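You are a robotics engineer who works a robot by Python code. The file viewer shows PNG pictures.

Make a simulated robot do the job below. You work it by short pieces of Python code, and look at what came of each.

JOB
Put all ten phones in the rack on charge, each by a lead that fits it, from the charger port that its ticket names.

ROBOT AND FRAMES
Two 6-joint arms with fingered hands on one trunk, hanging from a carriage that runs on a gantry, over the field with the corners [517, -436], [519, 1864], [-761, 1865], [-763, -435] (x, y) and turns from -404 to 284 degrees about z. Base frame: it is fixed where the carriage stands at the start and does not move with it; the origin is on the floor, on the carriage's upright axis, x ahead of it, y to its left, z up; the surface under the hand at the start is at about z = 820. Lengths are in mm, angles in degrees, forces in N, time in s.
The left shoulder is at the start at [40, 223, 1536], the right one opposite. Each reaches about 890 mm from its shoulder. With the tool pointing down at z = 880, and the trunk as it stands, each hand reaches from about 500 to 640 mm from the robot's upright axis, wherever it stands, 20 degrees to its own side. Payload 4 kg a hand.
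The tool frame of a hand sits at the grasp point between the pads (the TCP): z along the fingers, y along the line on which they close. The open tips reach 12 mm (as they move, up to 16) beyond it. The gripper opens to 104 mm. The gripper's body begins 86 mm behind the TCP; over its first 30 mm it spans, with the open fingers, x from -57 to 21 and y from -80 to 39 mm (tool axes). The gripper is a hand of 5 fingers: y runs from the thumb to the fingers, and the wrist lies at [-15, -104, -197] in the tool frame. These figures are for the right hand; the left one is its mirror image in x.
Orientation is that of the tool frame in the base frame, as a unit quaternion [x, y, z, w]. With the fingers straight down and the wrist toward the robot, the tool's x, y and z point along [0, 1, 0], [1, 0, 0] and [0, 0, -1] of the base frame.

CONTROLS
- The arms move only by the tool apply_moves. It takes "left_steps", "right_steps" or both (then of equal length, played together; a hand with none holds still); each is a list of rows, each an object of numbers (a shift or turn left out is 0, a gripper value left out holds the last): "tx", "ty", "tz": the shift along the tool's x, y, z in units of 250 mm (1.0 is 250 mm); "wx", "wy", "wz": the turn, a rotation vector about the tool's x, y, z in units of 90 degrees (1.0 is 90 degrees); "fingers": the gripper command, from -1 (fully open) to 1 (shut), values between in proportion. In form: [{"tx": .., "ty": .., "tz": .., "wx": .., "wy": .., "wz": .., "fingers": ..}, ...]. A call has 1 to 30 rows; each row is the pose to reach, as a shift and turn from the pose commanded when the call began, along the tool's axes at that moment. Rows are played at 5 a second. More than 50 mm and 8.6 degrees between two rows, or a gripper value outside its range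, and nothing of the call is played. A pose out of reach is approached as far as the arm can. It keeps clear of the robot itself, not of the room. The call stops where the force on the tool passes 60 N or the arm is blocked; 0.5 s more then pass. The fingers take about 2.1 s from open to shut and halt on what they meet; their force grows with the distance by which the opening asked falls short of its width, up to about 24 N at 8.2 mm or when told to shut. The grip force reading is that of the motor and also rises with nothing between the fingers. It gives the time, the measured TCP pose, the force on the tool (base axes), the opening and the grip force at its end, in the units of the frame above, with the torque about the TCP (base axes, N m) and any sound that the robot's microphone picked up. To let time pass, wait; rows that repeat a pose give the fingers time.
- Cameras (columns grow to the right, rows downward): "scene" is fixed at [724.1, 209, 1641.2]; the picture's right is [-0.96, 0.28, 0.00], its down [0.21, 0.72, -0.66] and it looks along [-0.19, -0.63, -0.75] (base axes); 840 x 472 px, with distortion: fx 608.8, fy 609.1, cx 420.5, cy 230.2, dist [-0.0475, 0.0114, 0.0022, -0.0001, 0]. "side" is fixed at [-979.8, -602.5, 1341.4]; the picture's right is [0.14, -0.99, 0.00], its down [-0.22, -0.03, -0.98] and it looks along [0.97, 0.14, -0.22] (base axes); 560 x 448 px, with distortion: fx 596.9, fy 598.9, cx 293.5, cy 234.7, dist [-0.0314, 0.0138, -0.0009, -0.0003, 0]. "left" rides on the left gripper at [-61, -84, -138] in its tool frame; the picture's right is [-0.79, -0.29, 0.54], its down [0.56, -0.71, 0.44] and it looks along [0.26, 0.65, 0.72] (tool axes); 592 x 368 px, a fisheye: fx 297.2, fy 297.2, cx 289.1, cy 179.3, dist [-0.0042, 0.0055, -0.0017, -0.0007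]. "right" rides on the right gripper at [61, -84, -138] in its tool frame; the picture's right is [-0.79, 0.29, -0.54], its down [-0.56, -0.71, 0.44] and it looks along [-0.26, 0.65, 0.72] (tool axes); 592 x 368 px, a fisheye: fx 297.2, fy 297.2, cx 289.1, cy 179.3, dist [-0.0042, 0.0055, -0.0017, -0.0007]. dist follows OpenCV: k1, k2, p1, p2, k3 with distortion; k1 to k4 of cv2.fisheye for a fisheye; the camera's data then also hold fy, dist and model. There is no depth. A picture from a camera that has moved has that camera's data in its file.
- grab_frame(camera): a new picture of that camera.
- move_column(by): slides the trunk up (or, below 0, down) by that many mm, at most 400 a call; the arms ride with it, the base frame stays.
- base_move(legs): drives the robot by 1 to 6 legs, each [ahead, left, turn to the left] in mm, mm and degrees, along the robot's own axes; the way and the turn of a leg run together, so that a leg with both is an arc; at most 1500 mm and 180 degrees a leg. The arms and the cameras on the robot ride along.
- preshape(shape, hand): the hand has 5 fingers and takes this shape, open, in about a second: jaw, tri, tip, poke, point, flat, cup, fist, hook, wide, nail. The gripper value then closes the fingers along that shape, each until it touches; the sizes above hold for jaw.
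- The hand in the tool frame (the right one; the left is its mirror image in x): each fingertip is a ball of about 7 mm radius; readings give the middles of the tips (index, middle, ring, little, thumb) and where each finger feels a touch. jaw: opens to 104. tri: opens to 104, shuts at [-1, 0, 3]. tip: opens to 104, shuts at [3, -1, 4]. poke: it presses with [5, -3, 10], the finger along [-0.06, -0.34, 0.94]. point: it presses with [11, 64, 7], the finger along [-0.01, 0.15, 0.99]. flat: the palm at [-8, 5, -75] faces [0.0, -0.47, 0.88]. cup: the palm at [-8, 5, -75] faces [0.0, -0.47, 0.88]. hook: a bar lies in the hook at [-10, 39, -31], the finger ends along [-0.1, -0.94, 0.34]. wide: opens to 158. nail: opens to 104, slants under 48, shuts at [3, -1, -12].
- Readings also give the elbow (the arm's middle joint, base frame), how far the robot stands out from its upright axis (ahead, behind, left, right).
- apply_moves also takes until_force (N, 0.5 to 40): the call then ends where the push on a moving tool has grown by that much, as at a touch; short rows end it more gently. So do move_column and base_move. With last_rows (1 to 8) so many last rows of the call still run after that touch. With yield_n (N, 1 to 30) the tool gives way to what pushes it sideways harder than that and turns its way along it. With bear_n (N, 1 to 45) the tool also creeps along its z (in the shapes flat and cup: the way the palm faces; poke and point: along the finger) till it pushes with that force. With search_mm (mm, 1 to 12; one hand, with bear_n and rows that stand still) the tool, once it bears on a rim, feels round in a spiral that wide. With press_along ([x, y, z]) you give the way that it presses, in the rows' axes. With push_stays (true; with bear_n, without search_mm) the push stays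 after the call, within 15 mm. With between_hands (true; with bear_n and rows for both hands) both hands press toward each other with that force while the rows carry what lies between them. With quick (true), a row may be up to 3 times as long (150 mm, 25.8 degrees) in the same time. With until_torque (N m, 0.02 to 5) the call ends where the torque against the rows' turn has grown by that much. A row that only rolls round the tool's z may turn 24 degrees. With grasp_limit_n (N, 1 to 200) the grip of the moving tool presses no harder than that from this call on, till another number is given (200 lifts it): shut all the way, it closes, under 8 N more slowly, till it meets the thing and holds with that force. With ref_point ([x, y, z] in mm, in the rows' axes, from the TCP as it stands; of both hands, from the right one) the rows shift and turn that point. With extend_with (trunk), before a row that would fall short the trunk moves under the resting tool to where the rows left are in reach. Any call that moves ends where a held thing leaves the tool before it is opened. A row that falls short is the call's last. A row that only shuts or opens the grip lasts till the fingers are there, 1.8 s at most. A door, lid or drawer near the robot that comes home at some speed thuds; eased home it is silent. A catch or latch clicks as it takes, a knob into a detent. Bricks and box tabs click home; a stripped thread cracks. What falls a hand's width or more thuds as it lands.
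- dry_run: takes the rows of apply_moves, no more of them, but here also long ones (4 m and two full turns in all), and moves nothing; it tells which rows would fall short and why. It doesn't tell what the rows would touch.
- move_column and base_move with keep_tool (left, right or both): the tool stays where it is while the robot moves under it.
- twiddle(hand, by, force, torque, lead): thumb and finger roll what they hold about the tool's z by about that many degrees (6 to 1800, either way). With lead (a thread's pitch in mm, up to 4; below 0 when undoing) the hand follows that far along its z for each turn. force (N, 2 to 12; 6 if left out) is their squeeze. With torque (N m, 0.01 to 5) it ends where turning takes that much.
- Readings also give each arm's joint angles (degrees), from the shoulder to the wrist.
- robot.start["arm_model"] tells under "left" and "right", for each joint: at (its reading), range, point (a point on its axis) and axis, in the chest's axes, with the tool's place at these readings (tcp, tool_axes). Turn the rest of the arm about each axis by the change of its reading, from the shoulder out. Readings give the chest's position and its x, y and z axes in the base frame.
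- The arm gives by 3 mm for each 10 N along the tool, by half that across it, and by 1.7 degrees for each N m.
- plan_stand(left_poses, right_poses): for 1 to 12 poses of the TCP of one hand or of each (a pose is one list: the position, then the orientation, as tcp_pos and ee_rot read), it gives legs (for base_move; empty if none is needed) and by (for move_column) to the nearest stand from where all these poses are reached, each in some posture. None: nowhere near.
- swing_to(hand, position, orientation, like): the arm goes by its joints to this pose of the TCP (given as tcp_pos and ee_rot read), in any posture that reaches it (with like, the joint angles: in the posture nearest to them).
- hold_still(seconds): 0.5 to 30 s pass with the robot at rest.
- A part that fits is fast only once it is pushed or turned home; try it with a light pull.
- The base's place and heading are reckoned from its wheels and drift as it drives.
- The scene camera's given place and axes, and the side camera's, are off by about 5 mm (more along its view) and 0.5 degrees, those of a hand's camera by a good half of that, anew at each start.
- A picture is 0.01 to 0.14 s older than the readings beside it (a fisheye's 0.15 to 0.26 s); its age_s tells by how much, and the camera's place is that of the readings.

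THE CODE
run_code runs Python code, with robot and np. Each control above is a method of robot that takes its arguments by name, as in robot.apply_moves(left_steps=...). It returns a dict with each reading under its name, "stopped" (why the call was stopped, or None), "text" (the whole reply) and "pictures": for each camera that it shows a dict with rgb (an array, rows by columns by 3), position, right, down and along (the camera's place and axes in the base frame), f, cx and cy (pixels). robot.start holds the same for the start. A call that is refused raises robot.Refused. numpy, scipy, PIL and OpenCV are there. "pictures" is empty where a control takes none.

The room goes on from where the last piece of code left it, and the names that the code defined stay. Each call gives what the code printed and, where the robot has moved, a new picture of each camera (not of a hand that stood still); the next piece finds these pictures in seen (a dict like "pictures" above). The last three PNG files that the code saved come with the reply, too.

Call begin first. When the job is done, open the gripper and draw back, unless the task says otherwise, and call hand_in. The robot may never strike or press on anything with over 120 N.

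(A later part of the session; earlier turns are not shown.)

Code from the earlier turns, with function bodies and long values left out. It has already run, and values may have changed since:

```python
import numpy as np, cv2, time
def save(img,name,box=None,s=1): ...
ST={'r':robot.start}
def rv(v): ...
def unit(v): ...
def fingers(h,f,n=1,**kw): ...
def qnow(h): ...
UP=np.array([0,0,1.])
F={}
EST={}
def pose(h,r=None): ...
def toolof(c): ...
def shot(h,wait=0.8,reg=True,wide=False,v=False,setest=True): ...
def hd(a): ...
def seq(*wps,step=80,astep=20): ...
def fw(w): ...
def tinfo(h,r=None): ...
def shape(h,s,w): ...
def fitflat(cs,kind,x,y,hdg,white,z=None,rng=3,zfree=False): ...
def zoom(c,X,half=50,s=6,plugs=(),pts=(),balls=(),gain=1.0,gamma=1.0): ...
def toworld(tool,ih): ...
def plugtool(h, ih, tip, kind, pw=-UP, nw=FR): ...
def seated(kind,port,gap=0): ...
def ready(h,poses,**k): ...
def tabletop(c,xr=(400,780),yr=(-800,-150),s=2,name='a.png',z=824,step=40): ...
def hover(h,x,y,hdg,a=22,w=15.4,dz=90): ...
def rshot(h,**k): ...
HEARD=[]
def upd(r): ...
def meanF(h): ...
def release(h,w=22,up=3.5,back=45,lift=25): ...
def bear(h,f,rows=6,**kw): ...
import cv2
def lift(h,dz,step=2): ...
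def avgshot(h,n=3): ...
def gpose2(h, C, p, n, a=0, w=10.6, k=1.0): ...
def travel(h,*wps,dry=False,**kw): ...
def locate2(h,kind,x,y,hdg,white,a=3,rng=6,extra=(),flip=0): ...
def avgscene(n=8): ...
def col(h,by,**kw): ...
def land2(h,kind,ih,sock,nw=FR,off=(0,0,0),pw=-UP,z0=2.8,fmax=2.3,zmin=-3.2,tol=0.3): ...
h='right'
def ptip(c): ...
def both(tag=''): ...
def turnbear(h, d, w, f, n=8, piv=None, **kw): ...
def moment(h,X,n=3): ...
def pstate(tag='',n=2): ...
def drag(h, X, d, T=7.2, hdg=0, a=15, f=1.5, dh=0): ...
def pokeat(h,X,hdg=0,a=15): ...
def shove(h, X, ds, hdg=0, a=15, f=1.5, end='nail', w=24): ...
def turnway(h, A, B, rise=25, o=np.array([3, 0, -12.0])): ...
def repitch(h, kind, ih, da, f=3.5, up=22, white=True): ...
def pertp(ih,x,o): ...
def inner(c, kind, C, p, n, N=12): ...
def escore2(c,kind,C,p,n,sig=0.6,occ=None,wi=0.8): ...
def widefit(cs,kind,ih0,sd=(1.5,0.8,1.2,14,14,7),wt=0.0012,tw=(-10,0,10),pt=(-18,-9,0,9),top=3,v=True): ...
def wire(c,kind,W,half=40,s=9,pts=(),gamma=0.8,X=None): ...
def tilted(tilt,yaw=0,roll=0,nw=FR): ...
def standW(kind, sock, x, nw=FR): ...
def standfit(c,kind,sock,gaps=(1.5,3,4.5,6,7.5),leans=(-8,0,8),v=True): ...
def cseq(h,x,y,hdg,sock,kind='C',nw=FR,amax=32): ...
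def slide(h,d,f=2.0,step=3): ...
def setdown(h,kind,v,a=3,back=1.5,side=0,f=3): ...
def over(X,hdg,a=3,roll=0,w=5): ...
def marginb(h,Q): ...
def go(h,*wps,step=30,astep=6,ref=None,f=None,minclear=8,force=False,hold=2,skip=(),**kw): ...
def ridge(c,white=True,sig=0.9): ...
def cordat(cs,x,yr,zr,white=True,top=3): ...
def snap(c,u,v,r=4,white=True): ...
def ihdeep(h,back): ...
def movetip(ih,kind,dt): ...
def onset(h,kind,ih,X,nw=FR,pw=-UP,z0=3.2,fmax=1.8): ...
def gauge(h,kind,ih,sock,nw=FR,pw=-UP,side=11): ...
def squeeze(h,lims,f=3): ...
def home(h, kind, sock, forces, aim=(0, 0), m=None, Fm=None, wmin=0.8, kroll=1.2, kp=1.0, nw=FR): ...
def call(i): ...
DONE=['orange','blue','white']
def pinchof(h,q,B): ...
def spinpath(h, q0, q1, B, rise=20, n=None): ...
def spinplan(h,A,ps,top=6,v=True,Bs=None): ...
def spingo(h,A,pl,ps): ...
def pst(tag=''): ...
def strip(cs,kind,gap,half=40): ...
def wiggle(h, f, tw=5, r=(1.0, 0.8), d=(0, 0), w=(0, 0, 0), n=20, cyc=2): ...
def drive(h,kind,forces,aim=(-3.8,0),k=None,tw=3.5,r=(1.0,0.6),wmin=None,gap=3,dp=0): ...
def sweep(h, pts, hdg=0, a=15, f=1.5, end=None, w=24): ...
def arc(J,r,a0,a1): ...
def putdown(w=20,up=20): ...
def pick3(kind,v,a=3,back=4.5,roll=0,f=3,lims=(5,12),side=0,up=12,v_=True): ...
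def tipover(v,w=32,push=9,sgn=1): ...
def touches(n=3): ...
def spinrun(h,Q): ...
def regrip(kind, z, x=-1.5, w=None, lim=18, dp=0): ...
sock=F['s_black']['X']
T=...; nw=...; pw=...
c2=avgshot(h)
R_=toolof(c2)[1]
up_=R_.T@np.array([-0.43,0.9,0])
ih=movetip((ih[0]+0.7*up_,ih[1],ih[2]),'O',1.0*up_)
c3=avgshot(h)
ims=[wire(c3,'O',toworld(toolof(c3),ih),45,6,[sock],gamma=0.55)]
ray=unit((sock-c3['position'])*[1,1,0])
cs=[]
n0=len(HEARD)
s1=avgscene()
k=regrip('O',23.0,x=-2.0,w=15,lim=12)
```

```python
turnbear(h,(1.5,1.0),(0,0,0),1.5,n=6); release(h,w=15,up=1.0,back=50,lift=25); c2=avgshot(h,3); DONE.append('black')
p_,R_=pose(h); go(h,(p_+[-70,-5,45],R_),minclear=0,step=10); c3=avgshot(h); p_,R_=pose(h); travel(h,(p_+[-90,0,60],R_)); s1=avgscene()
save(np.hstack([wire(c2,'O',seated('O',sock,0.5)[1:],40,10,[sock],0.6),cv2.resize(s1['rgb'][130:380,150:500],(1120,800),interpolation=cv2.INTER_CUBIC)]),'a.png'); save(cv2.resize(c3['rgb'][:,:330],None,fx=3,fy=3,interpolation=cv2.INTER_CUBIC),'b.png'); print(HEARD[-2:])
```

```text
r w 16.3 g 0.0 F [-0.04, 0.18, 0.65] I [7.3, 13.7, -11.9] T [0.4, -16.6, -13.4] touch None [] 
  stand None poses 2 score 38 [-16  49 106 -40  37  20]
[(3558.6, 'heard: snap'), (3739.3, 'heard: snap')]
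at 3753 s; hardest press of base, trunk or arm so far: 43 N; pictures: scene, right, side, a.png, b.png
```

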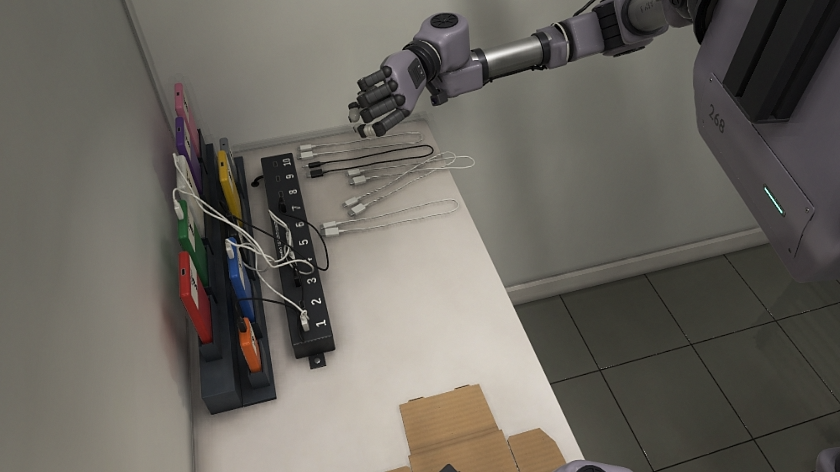

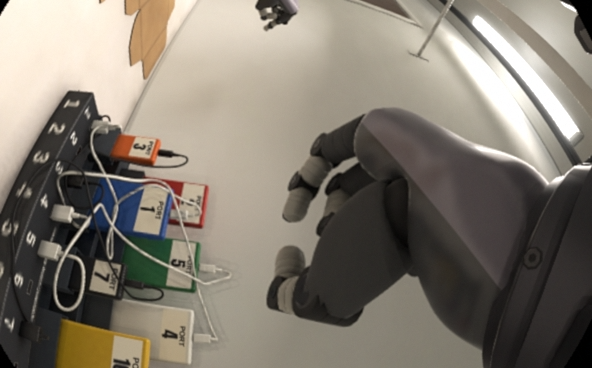

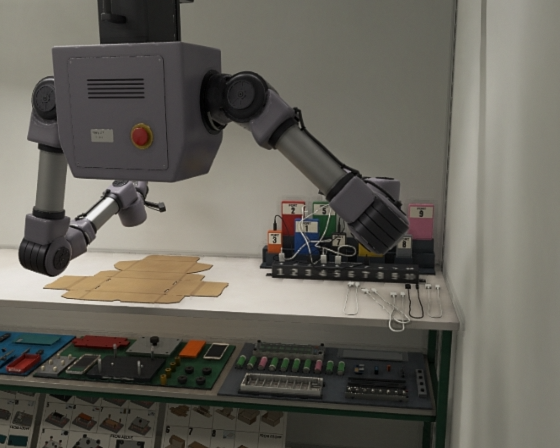

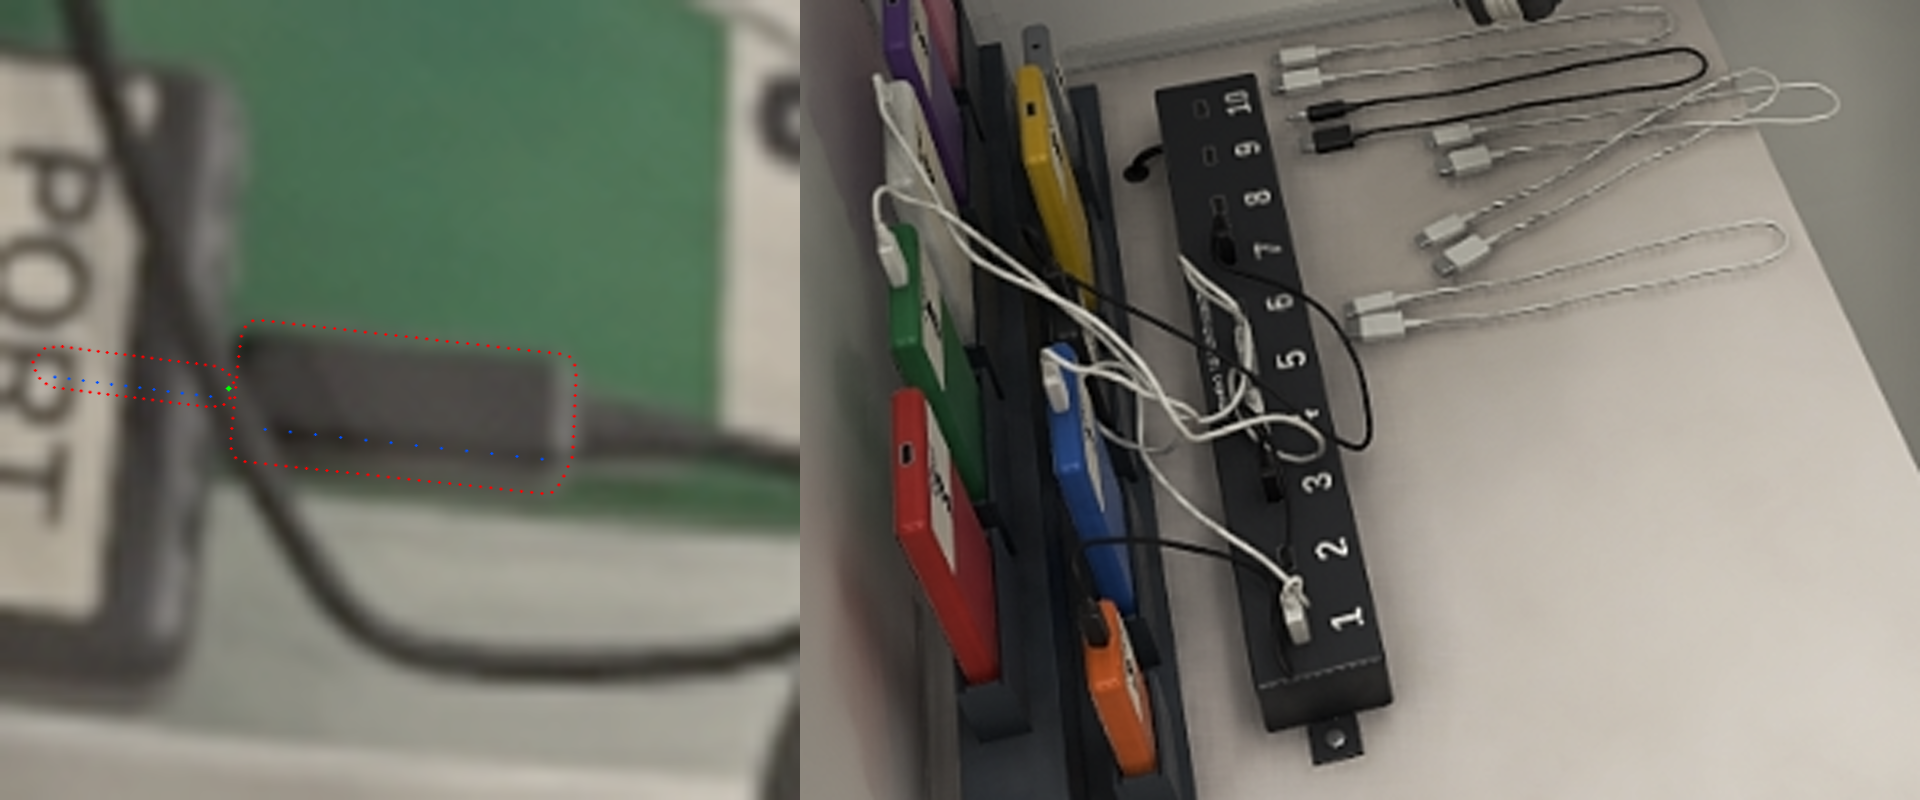

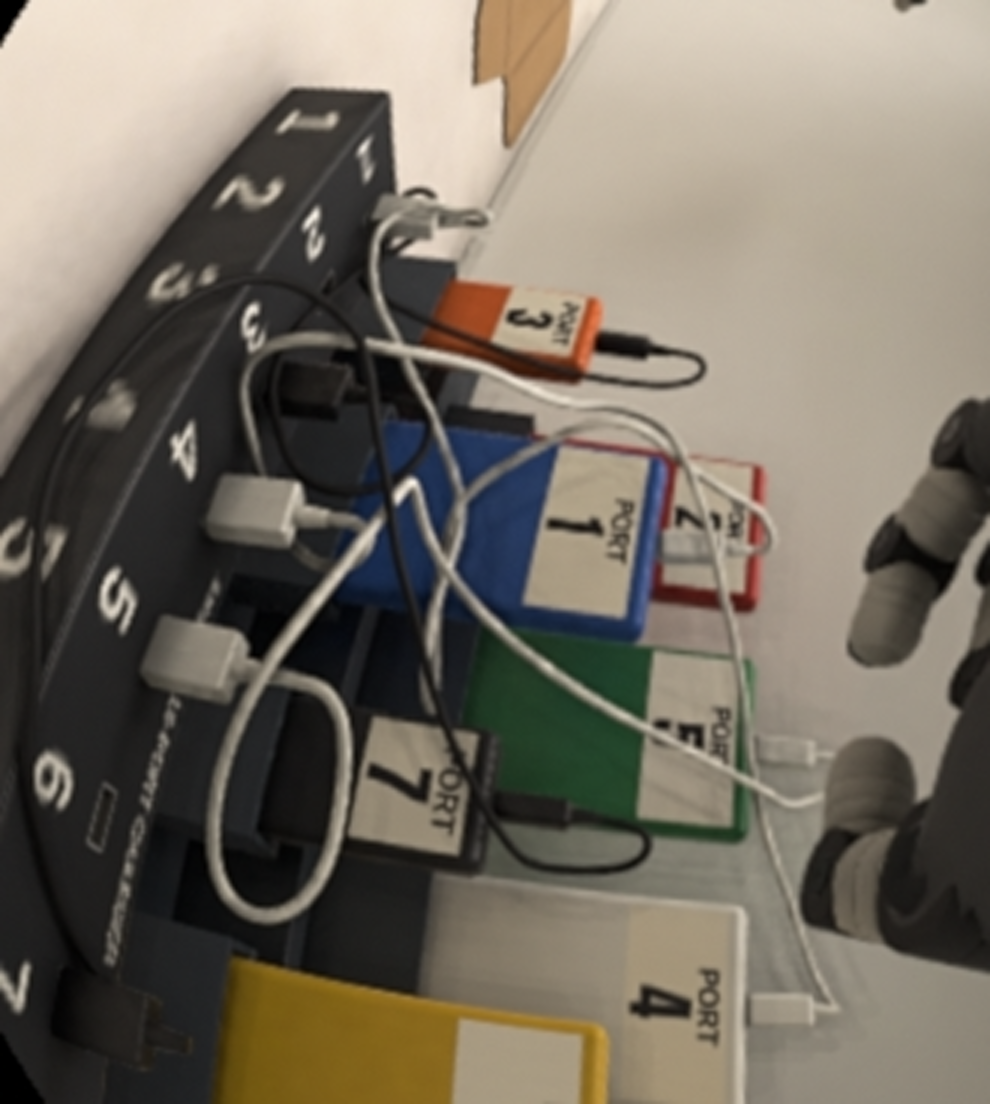

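```python
fingers(h,fw(24),2)
ps=seq(hover(h,650,-530,0,15,dz=100)[0],hover(h,645,-565,0,15)[1],hover(h,645,-400,0,15)[1],over((660,-400,828),5),over((660,-470,870),5),over((660,-470,828),5,35))
c_=ready(h,ps); c_=avgshot(h); print(c_['n'],np.round(qnow(h)))
vA,sA=fitflat([c_],'A',669,-531,0,True,rng=6); vC,sC=fitflat([c_],'C',669,-551,0,True,rng=6); print(vA,sA,vC,sC)
tabletop(c_,xr=(570,720),yr=(-660,-470),s=5,step=20)
```

```text
stand 31 [ 150.  130. 1340.    0.] margin 31 clear 104 q5 53 [ 15  37  74  -1 -81 101] [ 10  27  65  -8 -53 119]
transit via 9 clear [100.  66.] cap [80. 60.]
reg n 21 rms 0.14 shift [ 2.85 -2.26 -0.16] [0.01 0.05 0.08]
drift yaw 0.06 at work [ 1.48 -0.82 -0.  ]
22 [ 15.  37.   0.  74.  -1. -82. 100.]
[ 666.02 -534.32   -6.5 ] 0.3813972348997938 [ 666.71 -552.62    2.1 ] 0.3611127667200001
at 3767 s; hardest press of base, trunk or arm so far: 43 N; pictures: scene, right, left, side, a.png
```

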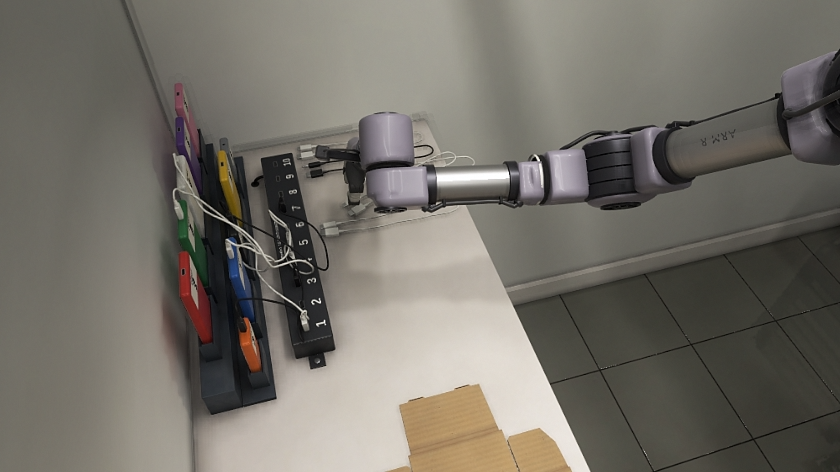

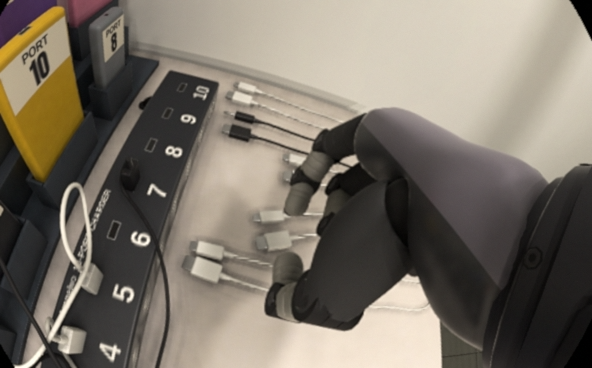

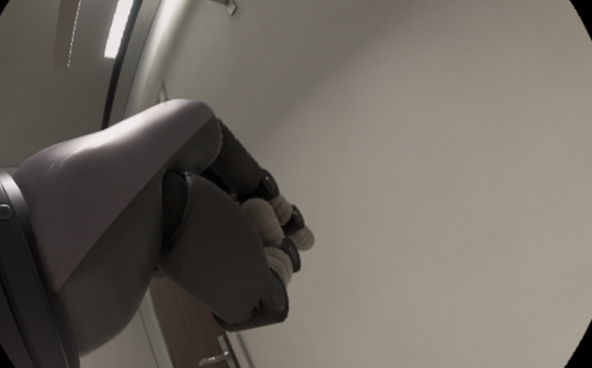

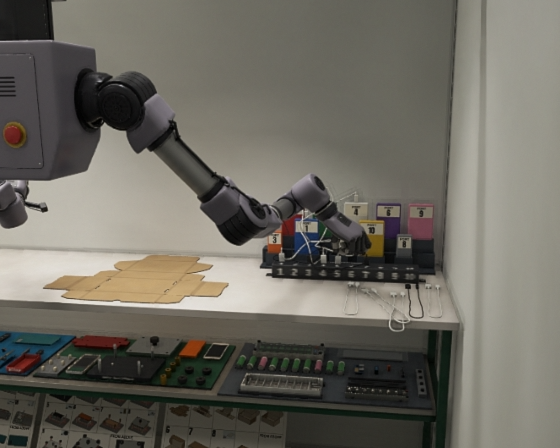

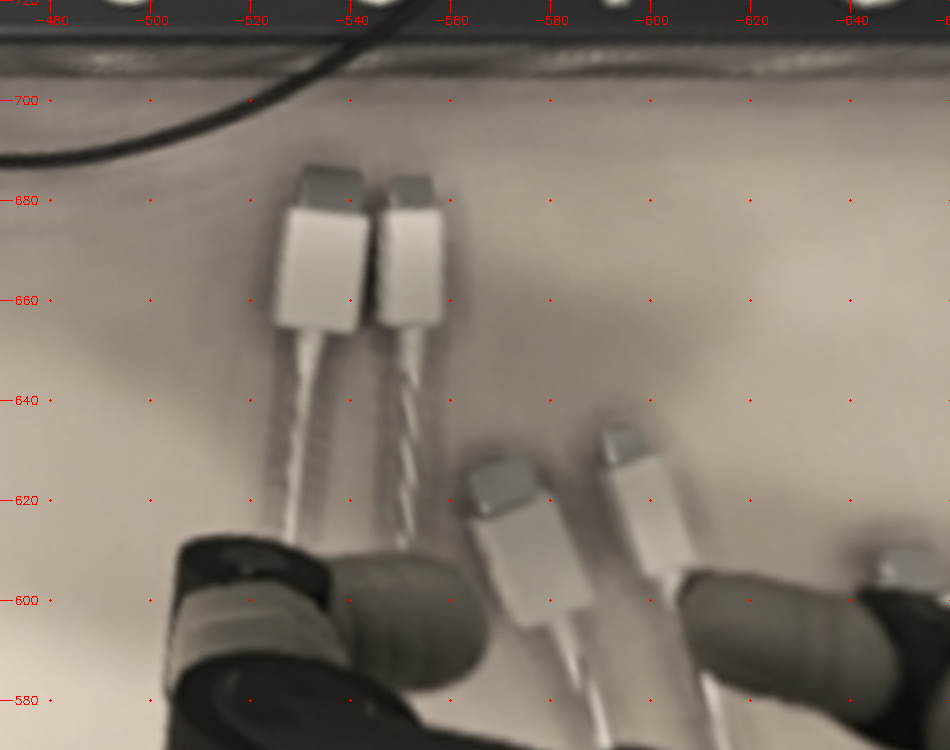

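```python
cs=shove(h,(646,-542.5),[(-3,56)],hdg=0,end='nail',w=25)
v,c_=locate2(h,'A',665,-482,0,True,rng=8); im0=wire(c_,'A',c_['W'][1:],45,6)
ih,cs=pick3('A',v,a=3,back=3,roll=-1,f=4,lims=(5,8))
if ih is not None:
    ih=widefit([cs[2]],'A',ih,sd=(1.2,0.8,0.8,6,4,5),pt=(0,),tw=(-6,0,6)); print(ih)
    lift(h,12,6); g=flatat([vC[0]-25,vC[1]+22,850],vC[2]); go(h,g,minclear=0); c1=avgshot(h); vC,sC=fitflat([c1],'C',*vC,True,rng=3); print(vC,sC,c1['n'])
    save(np.hstack([im0,wire(cs[2],'A',toworld(toolof(cs[2]),ih),45,6),zoom(c1,np.array([vC[0],vC[1],823.]),60,4,[('C',np.array([vC[0],vC[1],822.9]),hd(vC[2]),UP)]).repeat(1,0)[:480].__class__ and cv2.resize(zoom(c1,np.array([vC[0],vC[1],823.]),60,4,[('C',np.array([vC[0],vC[1],822.9]),hd(vC[2]),UP)]),(540,540))]),'a.png')
```

```text
on [ 645.2 -544.   828.2] [0.   0.5  1.26] 7
 at [ 642.1 -487.8  828.4] [-0.32 -0.26  0.97]
flat [ 664.42 -480.29    2.79] 0.234 n 6
roll -1 f 4 down False True | [ 3.9  5.9 -9.6] [  3.   -9.6 -11.9] 11.9 [[6.4, 10.3, -12.3], [0.3, -15.2, -14.1]]
 wide [(0.229, [0.6, -0.2, 0.3, 0.9, 8.0, -0.5])]
(array([ 5.43, -3.81, -9.18]), array([ 0.97, -0.18,  0.19]), array([ 0.19, -0.  , -0.98]))
[ 666.59 -553.34    1.28] 0.29050689926622997 9
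at 3806 s; hardest press of base, trunk or arm so far: 43 N; pictures: scene, right, side, a.png
```

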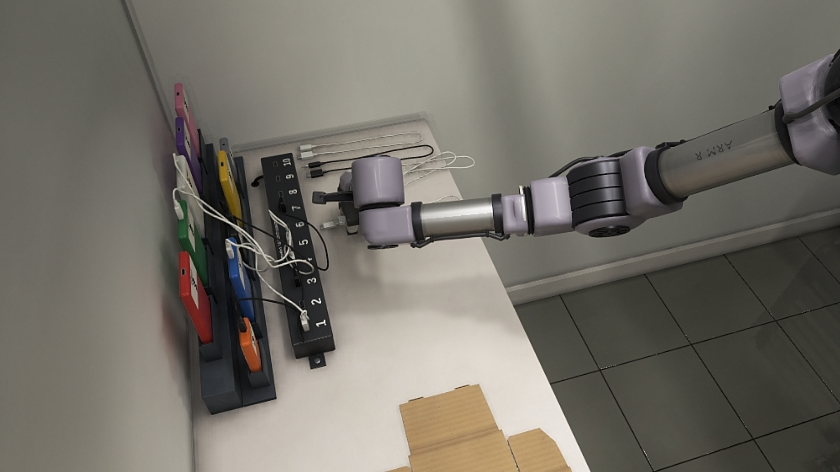

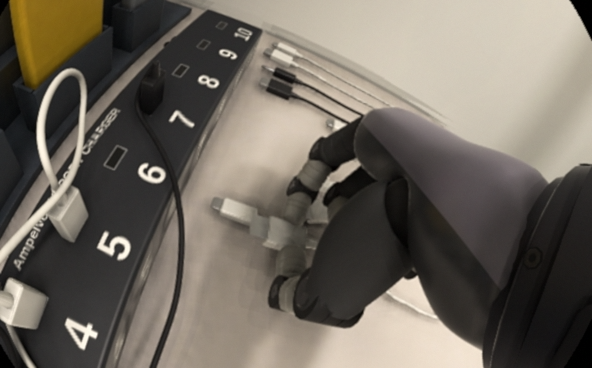

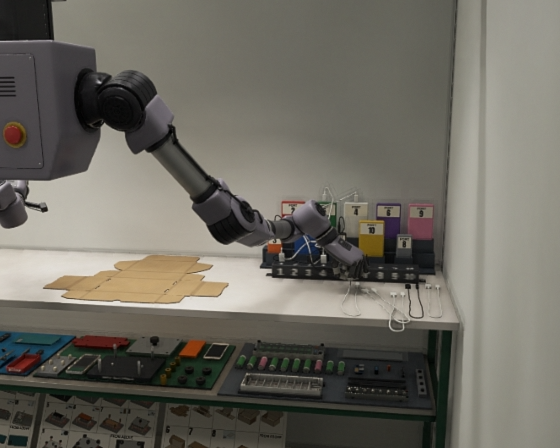

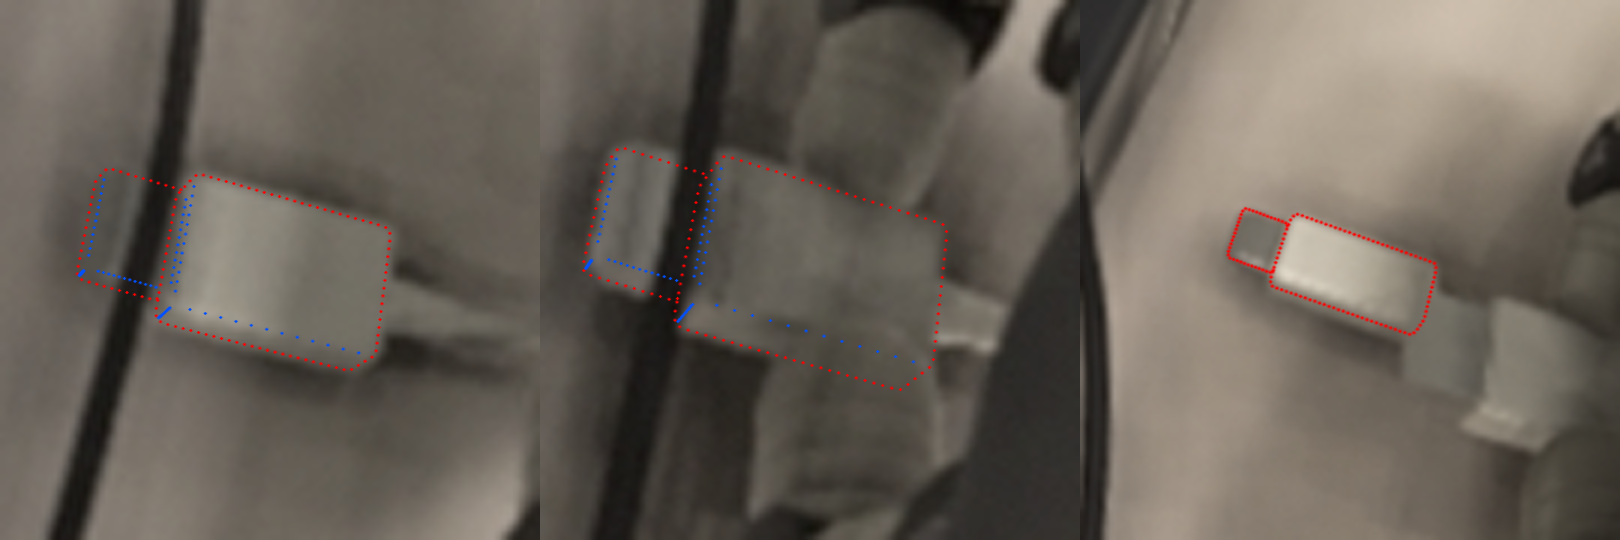

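```python
ih=pertp(ih,np.array([0,0,0,0,-6,0.]),ih[0]); X=np.array([vC[0],vC[1],829.4])
go(h,flatat(X+[0,0,10],vC[2]),step=8,minclear=-3); c=rshot(h); go(h,flatat(X+[0,0,2.5],vC[2]),step=3,minclear=-5); c=rshot(h); print(toworld(toolof(c),ih)[0]-X)
bear(h,1.5,8); c1=rshot(h); print(toworld(toolof(c1),ih)[0]-X,meanF(h))
for w_ in (18,26): upd(robot.apply_moves(**{h+'_steps':[{'fingers':fw(w_)}]*4}))
EST[h]=None; lift(h,12,3); lift(h,25,8); shape(h,'tip',26)
g=gpose2(h,X,hd(vC[2]),UP,30,15.4); go(h,(g[0]+[-20,0,28],g[1]),minclear=0); c_=avgshot(h); v,s_=fitflat([c_],'A',X[0],X[1],vC[2],True,z=829.4,rng=3); print(v,s_,c_['n'])
W=(np.array([v[0],v[1],829.4]),hd(v[2]),UP); save(np.hstack([zoom(c1,X,45,6),wire(c_,'A',W,45,6),zoom(c_,X,45,6)]),'a.png')
```

```text
[-0.65  1.07  2.67]
[-0.61  1.    1.09] [0.24 0.29 2.44]
[ 666.07 -552.64    3.02] 0.4010072964365628 19
at 3825 s; hardest press of base, trunk or arm so far: 43 N; pictures: scene, right, side, a.png
```

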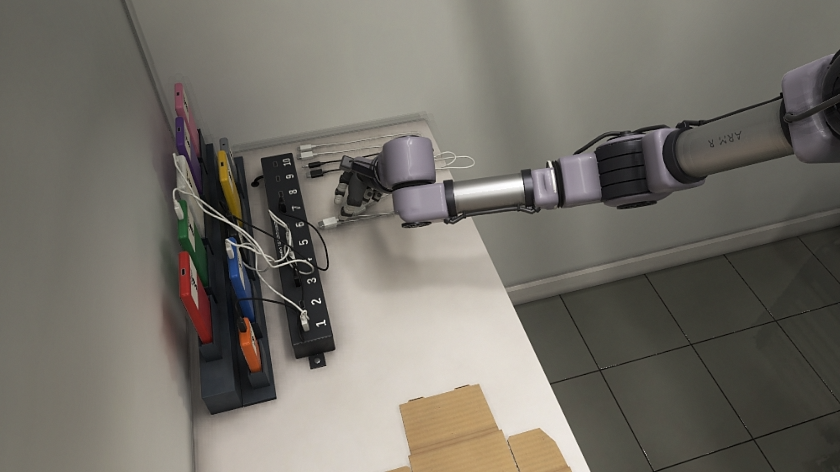

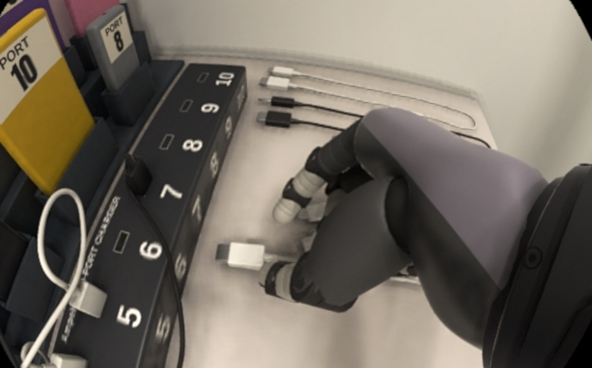

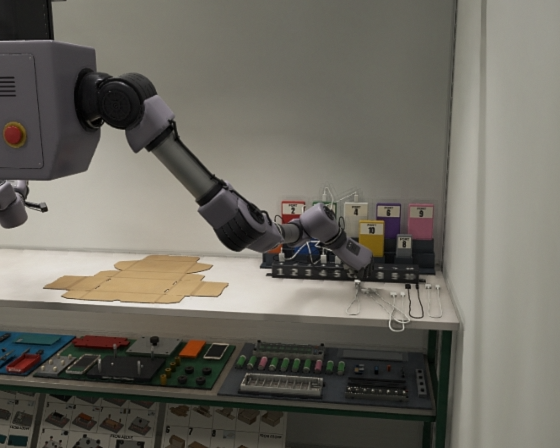

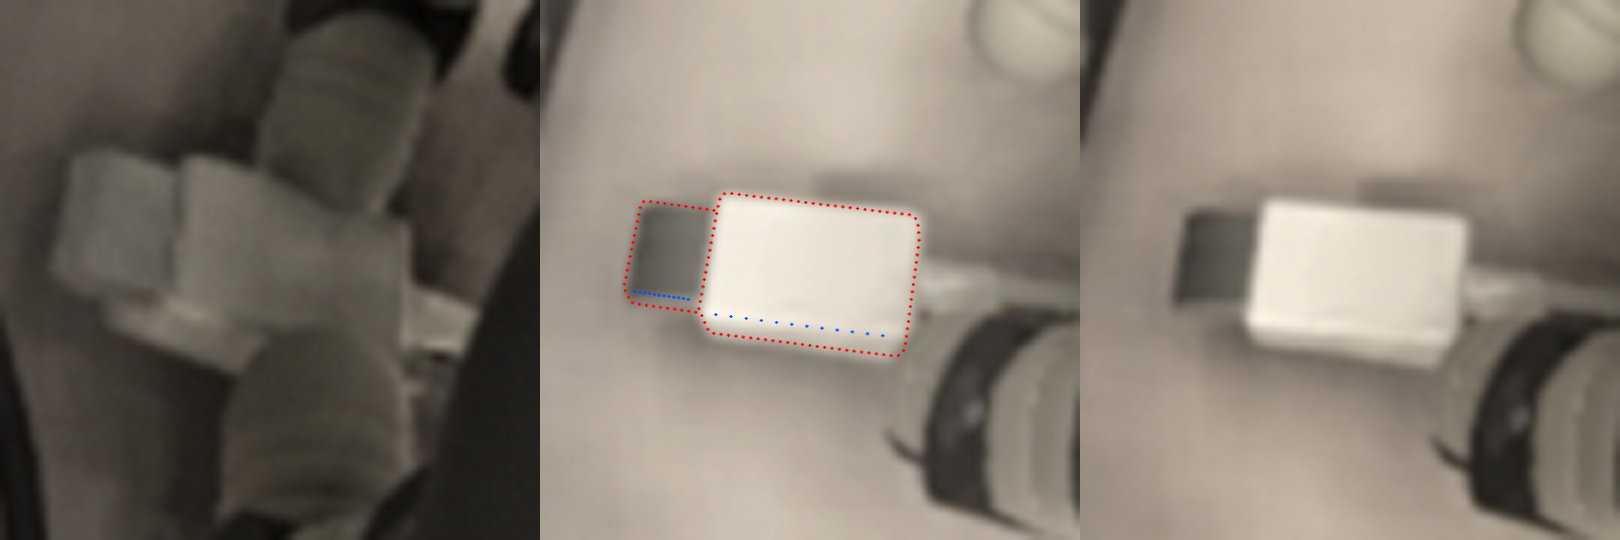

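```python
def tippick(v,z=829.4,a=30,back=4,lims=(4,9)):
    p_=hd(v[2]); X=np.array([v[0],v[1],z]); g=gpose2(h,X-back*p_,p_,UP,a,15.4,k=0)
    go(h,(g[0]+[0,0,20],g[1]),minclear=-4); c=rshot(h); go(h,(g[0]+[0,0,8],g[1]),minclear=-8); c=rshot(h)
    r=go(h,(g[0]+[0,0,0.3],g[1]),step=2,minclear=-14,until_force=2); c1=rshot(h); print(np.round(c1['tips']-X,1).tolist(),meanF(h),ST['r'].get(h+'_touch'))
    if np.mean(c1['tips'],0)[2]>z+2.2: return None,[c1]
    for l_ in lims: upd(robot.apply_moves(**{h+'_steps':[{'fingers':1.0}]*6},grasp_limit_n=l_)); EST[h]=None
    c2=rshot(h); vv,s_=fitflat([c2],'A',*v,True,z=z,rng=1.5); p,R=toolof(c2); ih0=(R.T@(np.array([vv[0],vv[1],z])-p),R.T@hd(vv[2]),R.T@UP)
    lift(h,15,4); c3=avgshot(h); print(*touches()); return ih0,[c1,c2,c3]
ih,cs=tippick(v)
if ih is not None: print(ih); save(np.hstack([zoom(cs[0],toworld(toolof(cs[1]),ih)[0],45,6)]+[wire(k,'A',toworld(toolof(k),ih),45,6) for k in cs[1:]]),'a.png')
```

```text
STOPPED stopped in row 6 (right hand): the force on the tool changed by as much as was asked; the commanded pose now lies on the row's line, as far along as the tool got
[[-2.4, -19.6, 0.7], [-4.0, 21.2, 1.2]] [0.03 0.42 0.8 ] [None, None, None, None, [-6.2, -22.7, 10.7]]
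[5.  7.1 3.6] [ 1.9 -8.7  4.1] 8.9 [[6.2, 10.9, 3.6], [-0.3, -14.7, 3.5]]
(array([ 5.22, -1.75,  6.35]), array([ 0.83, -0.25,  0.5 ]), array([ 0.5 , -0.08, -0.86]))
at 3839 s; hardest press of base, trunk or arm so far: 43 N; pictures: scene, right, side, a.png
```

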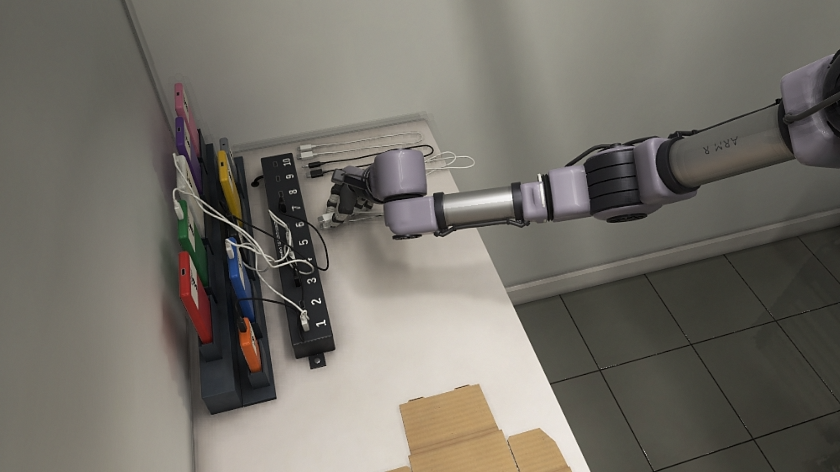

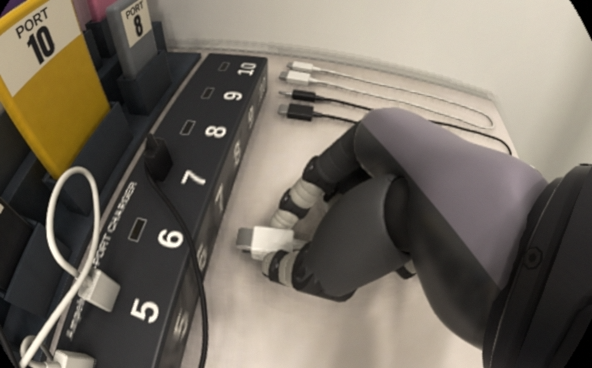

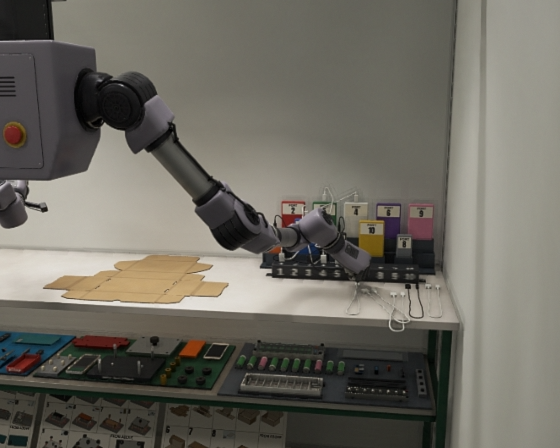

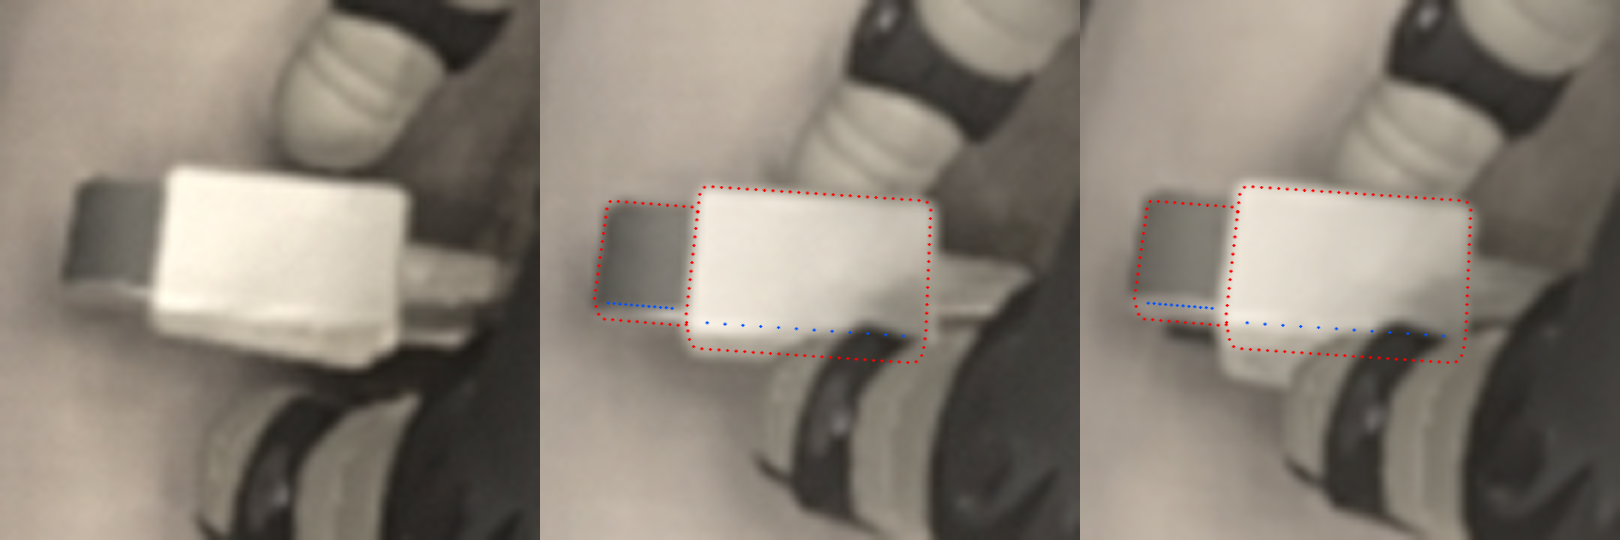

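```python
def Tat(X): return plugtool(h,ih,np.array(X,float),'A',pw,nw)
def hangup(Xspin,Xhang,zh=1300):
    p_,R_=pose(h); A_=(np.array(Xspin,float),R_); travel(h,(p_+[-25,0,50],R_),A_,minclear=-14); A_=pose(h)
    ps=seq(Tat((Xspin[0]-10,Xspin[1],1080)),Tat((Xspin[0],Xspin[1],zh)),Tat((*Xhang,zh)),Tat((Xhang[0]+60,Xhang[1],zh-90))); pl=spinplan(h,A_,ps)
    if pl is None or pl[0]<8: raise RuntimeError('no spin')
    spingo(h,A_,pl,ps); go(h,Tat((Xspin[0],Xspin[1],zh)),Tat((*Xhang,zh)),step=12); upd(robot.hold_still(seconds=4)); s1=avgscene(); sd_=shot('side',wait=0); tinfo(h); X=np.array([*Xhang,850.])
    save(np.hstack([zoom(s1,X,50,7),zoom(sd_,X,35,10)]),'b.png')
port=sock=F['p2']['X']; pw,nw=tilted(0); T=lambda d:plugtool(h,ih,port+np.array(d,float),'A',pw,nw)
fingers(h,1.0,4,grasp_limit_n=12); hangup((570,-500,1000),(495,-480))
```

```text
stand [ 100.  130. 1340.    0.] poses 4 score 36 [ -4  53 101  13 -79 121]
stands 5182 [32, 32, 32]
25.4 [ -50.   30. 1340.    0.] [ -50.   30. 1340.    0.] (32, 31, 99, 35, 128) [ 28  20  77 -19 -77  99] [ 28  50  49 -62  71  35]
24.4 [ -20.   50. 1340.   -0.] [ -50.   30. 1340.    0.] (32, 31, 44, 36, 128) [ 23  25  84 -14 -79 100] [ 22  55  52 -55  71  34]
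drift yaw -0.23 at work [-1.    0.95  0.  ]
r w 8.7 g 5.2 F [-0.12, 0.15, 0.24] I [5.3, 10.5, 4.8] T [-0.4, -13.3, 3.1] touch [[5.3, 6.6, 3.7], None, None, None, [1.9, -9.1, 2.9]] [] 
r w 8.9 g 4.9 F [0.03, 0.1, -0.27] I [6.0, 10.6, 4.9] T [1.3, -14.5, 3.2] touch [[5.3, 5.9, 4.1], None, None, None, [1.8, -8.2, 3.4]] []
at 3870 s; hardest press of base, trunk or arm so far: 43 N; pictures: scene, right, left, side, b.png
```

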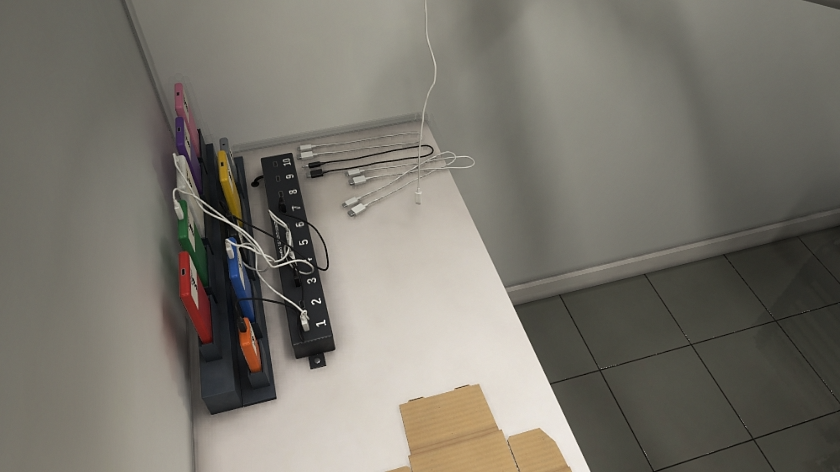

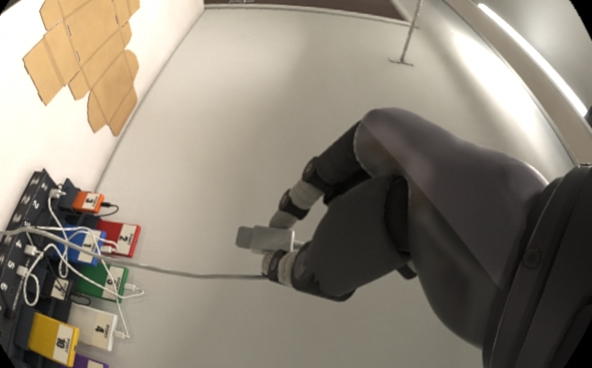

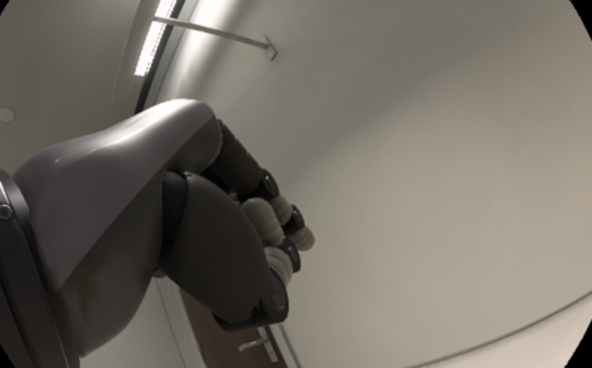

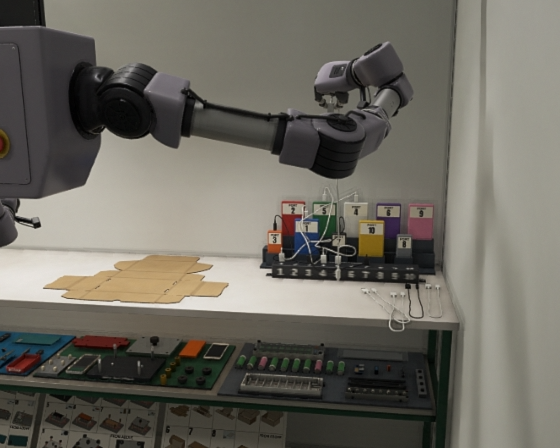

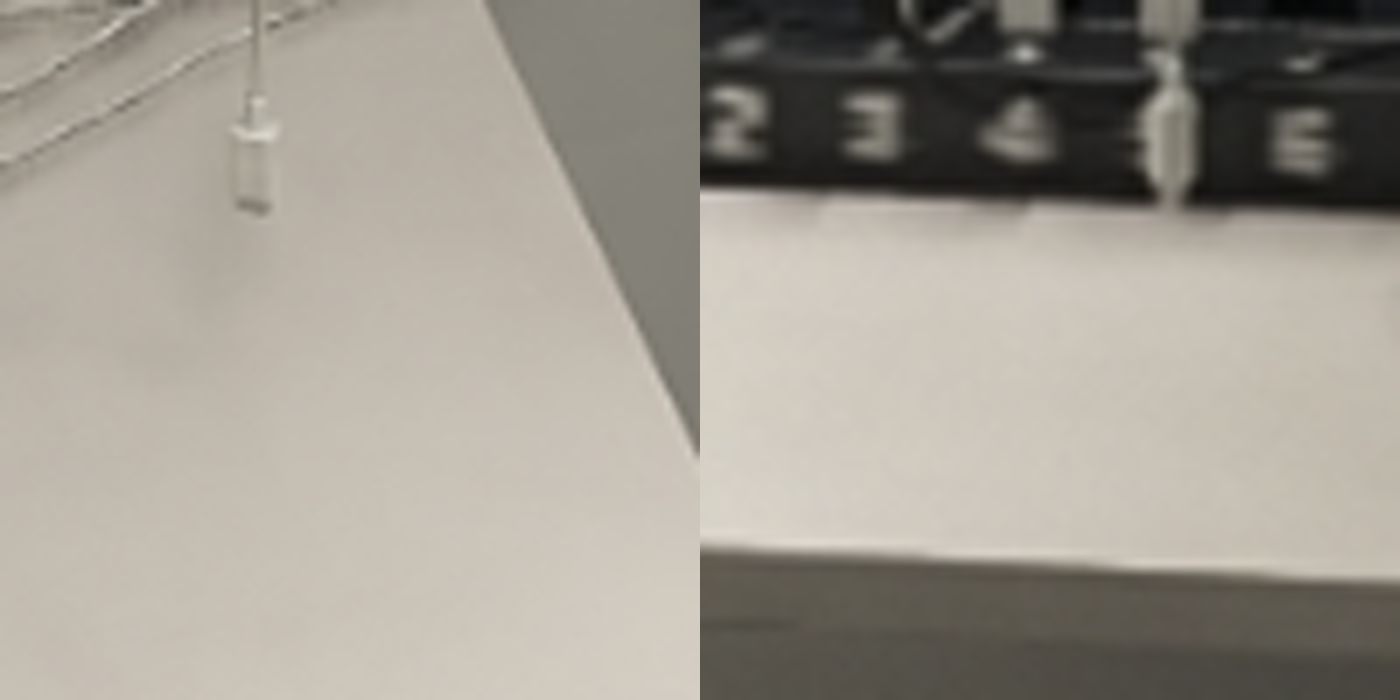

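```python
def Tyaw(X,yw):
    Q=rv([0,0,yw]); return plugtool(h,ih,np.array(X,float),'A',Q@pw,Q@nw)
def hanglook(X):
    upd(robot.hold_still(seconds=3)); s1=avgscene(); sd_=shot('side',wait=0); save(np.hstack([zoom(s1,np.array(X,float),28,12),zoom(sd_,np.array(X,float),21,16)]),'b.png')
travel(h,Tyaw((495,-455,1280),-55),step=10,astep=4); hanglook((500,-470,865)); tinfo(h)
```

```text
stand [   0.   80. 1340.  -10.] poses 4 score 24 [  32   65  112 -134   60  148]
r w 8.5 g 4.9 F [0.14, -0.05, -0.09] I [6.0, 10.6, 4.9] T [1.2, -14.1, 3.2] touch [[5.2, 7.4, 3.4], None, None, None, [1.9, -9.2, 3.1]] []
at 3880 s; hardest press of base, trunk or arm so far: 43 N; pictures: scene, right, left, side, b.png
```

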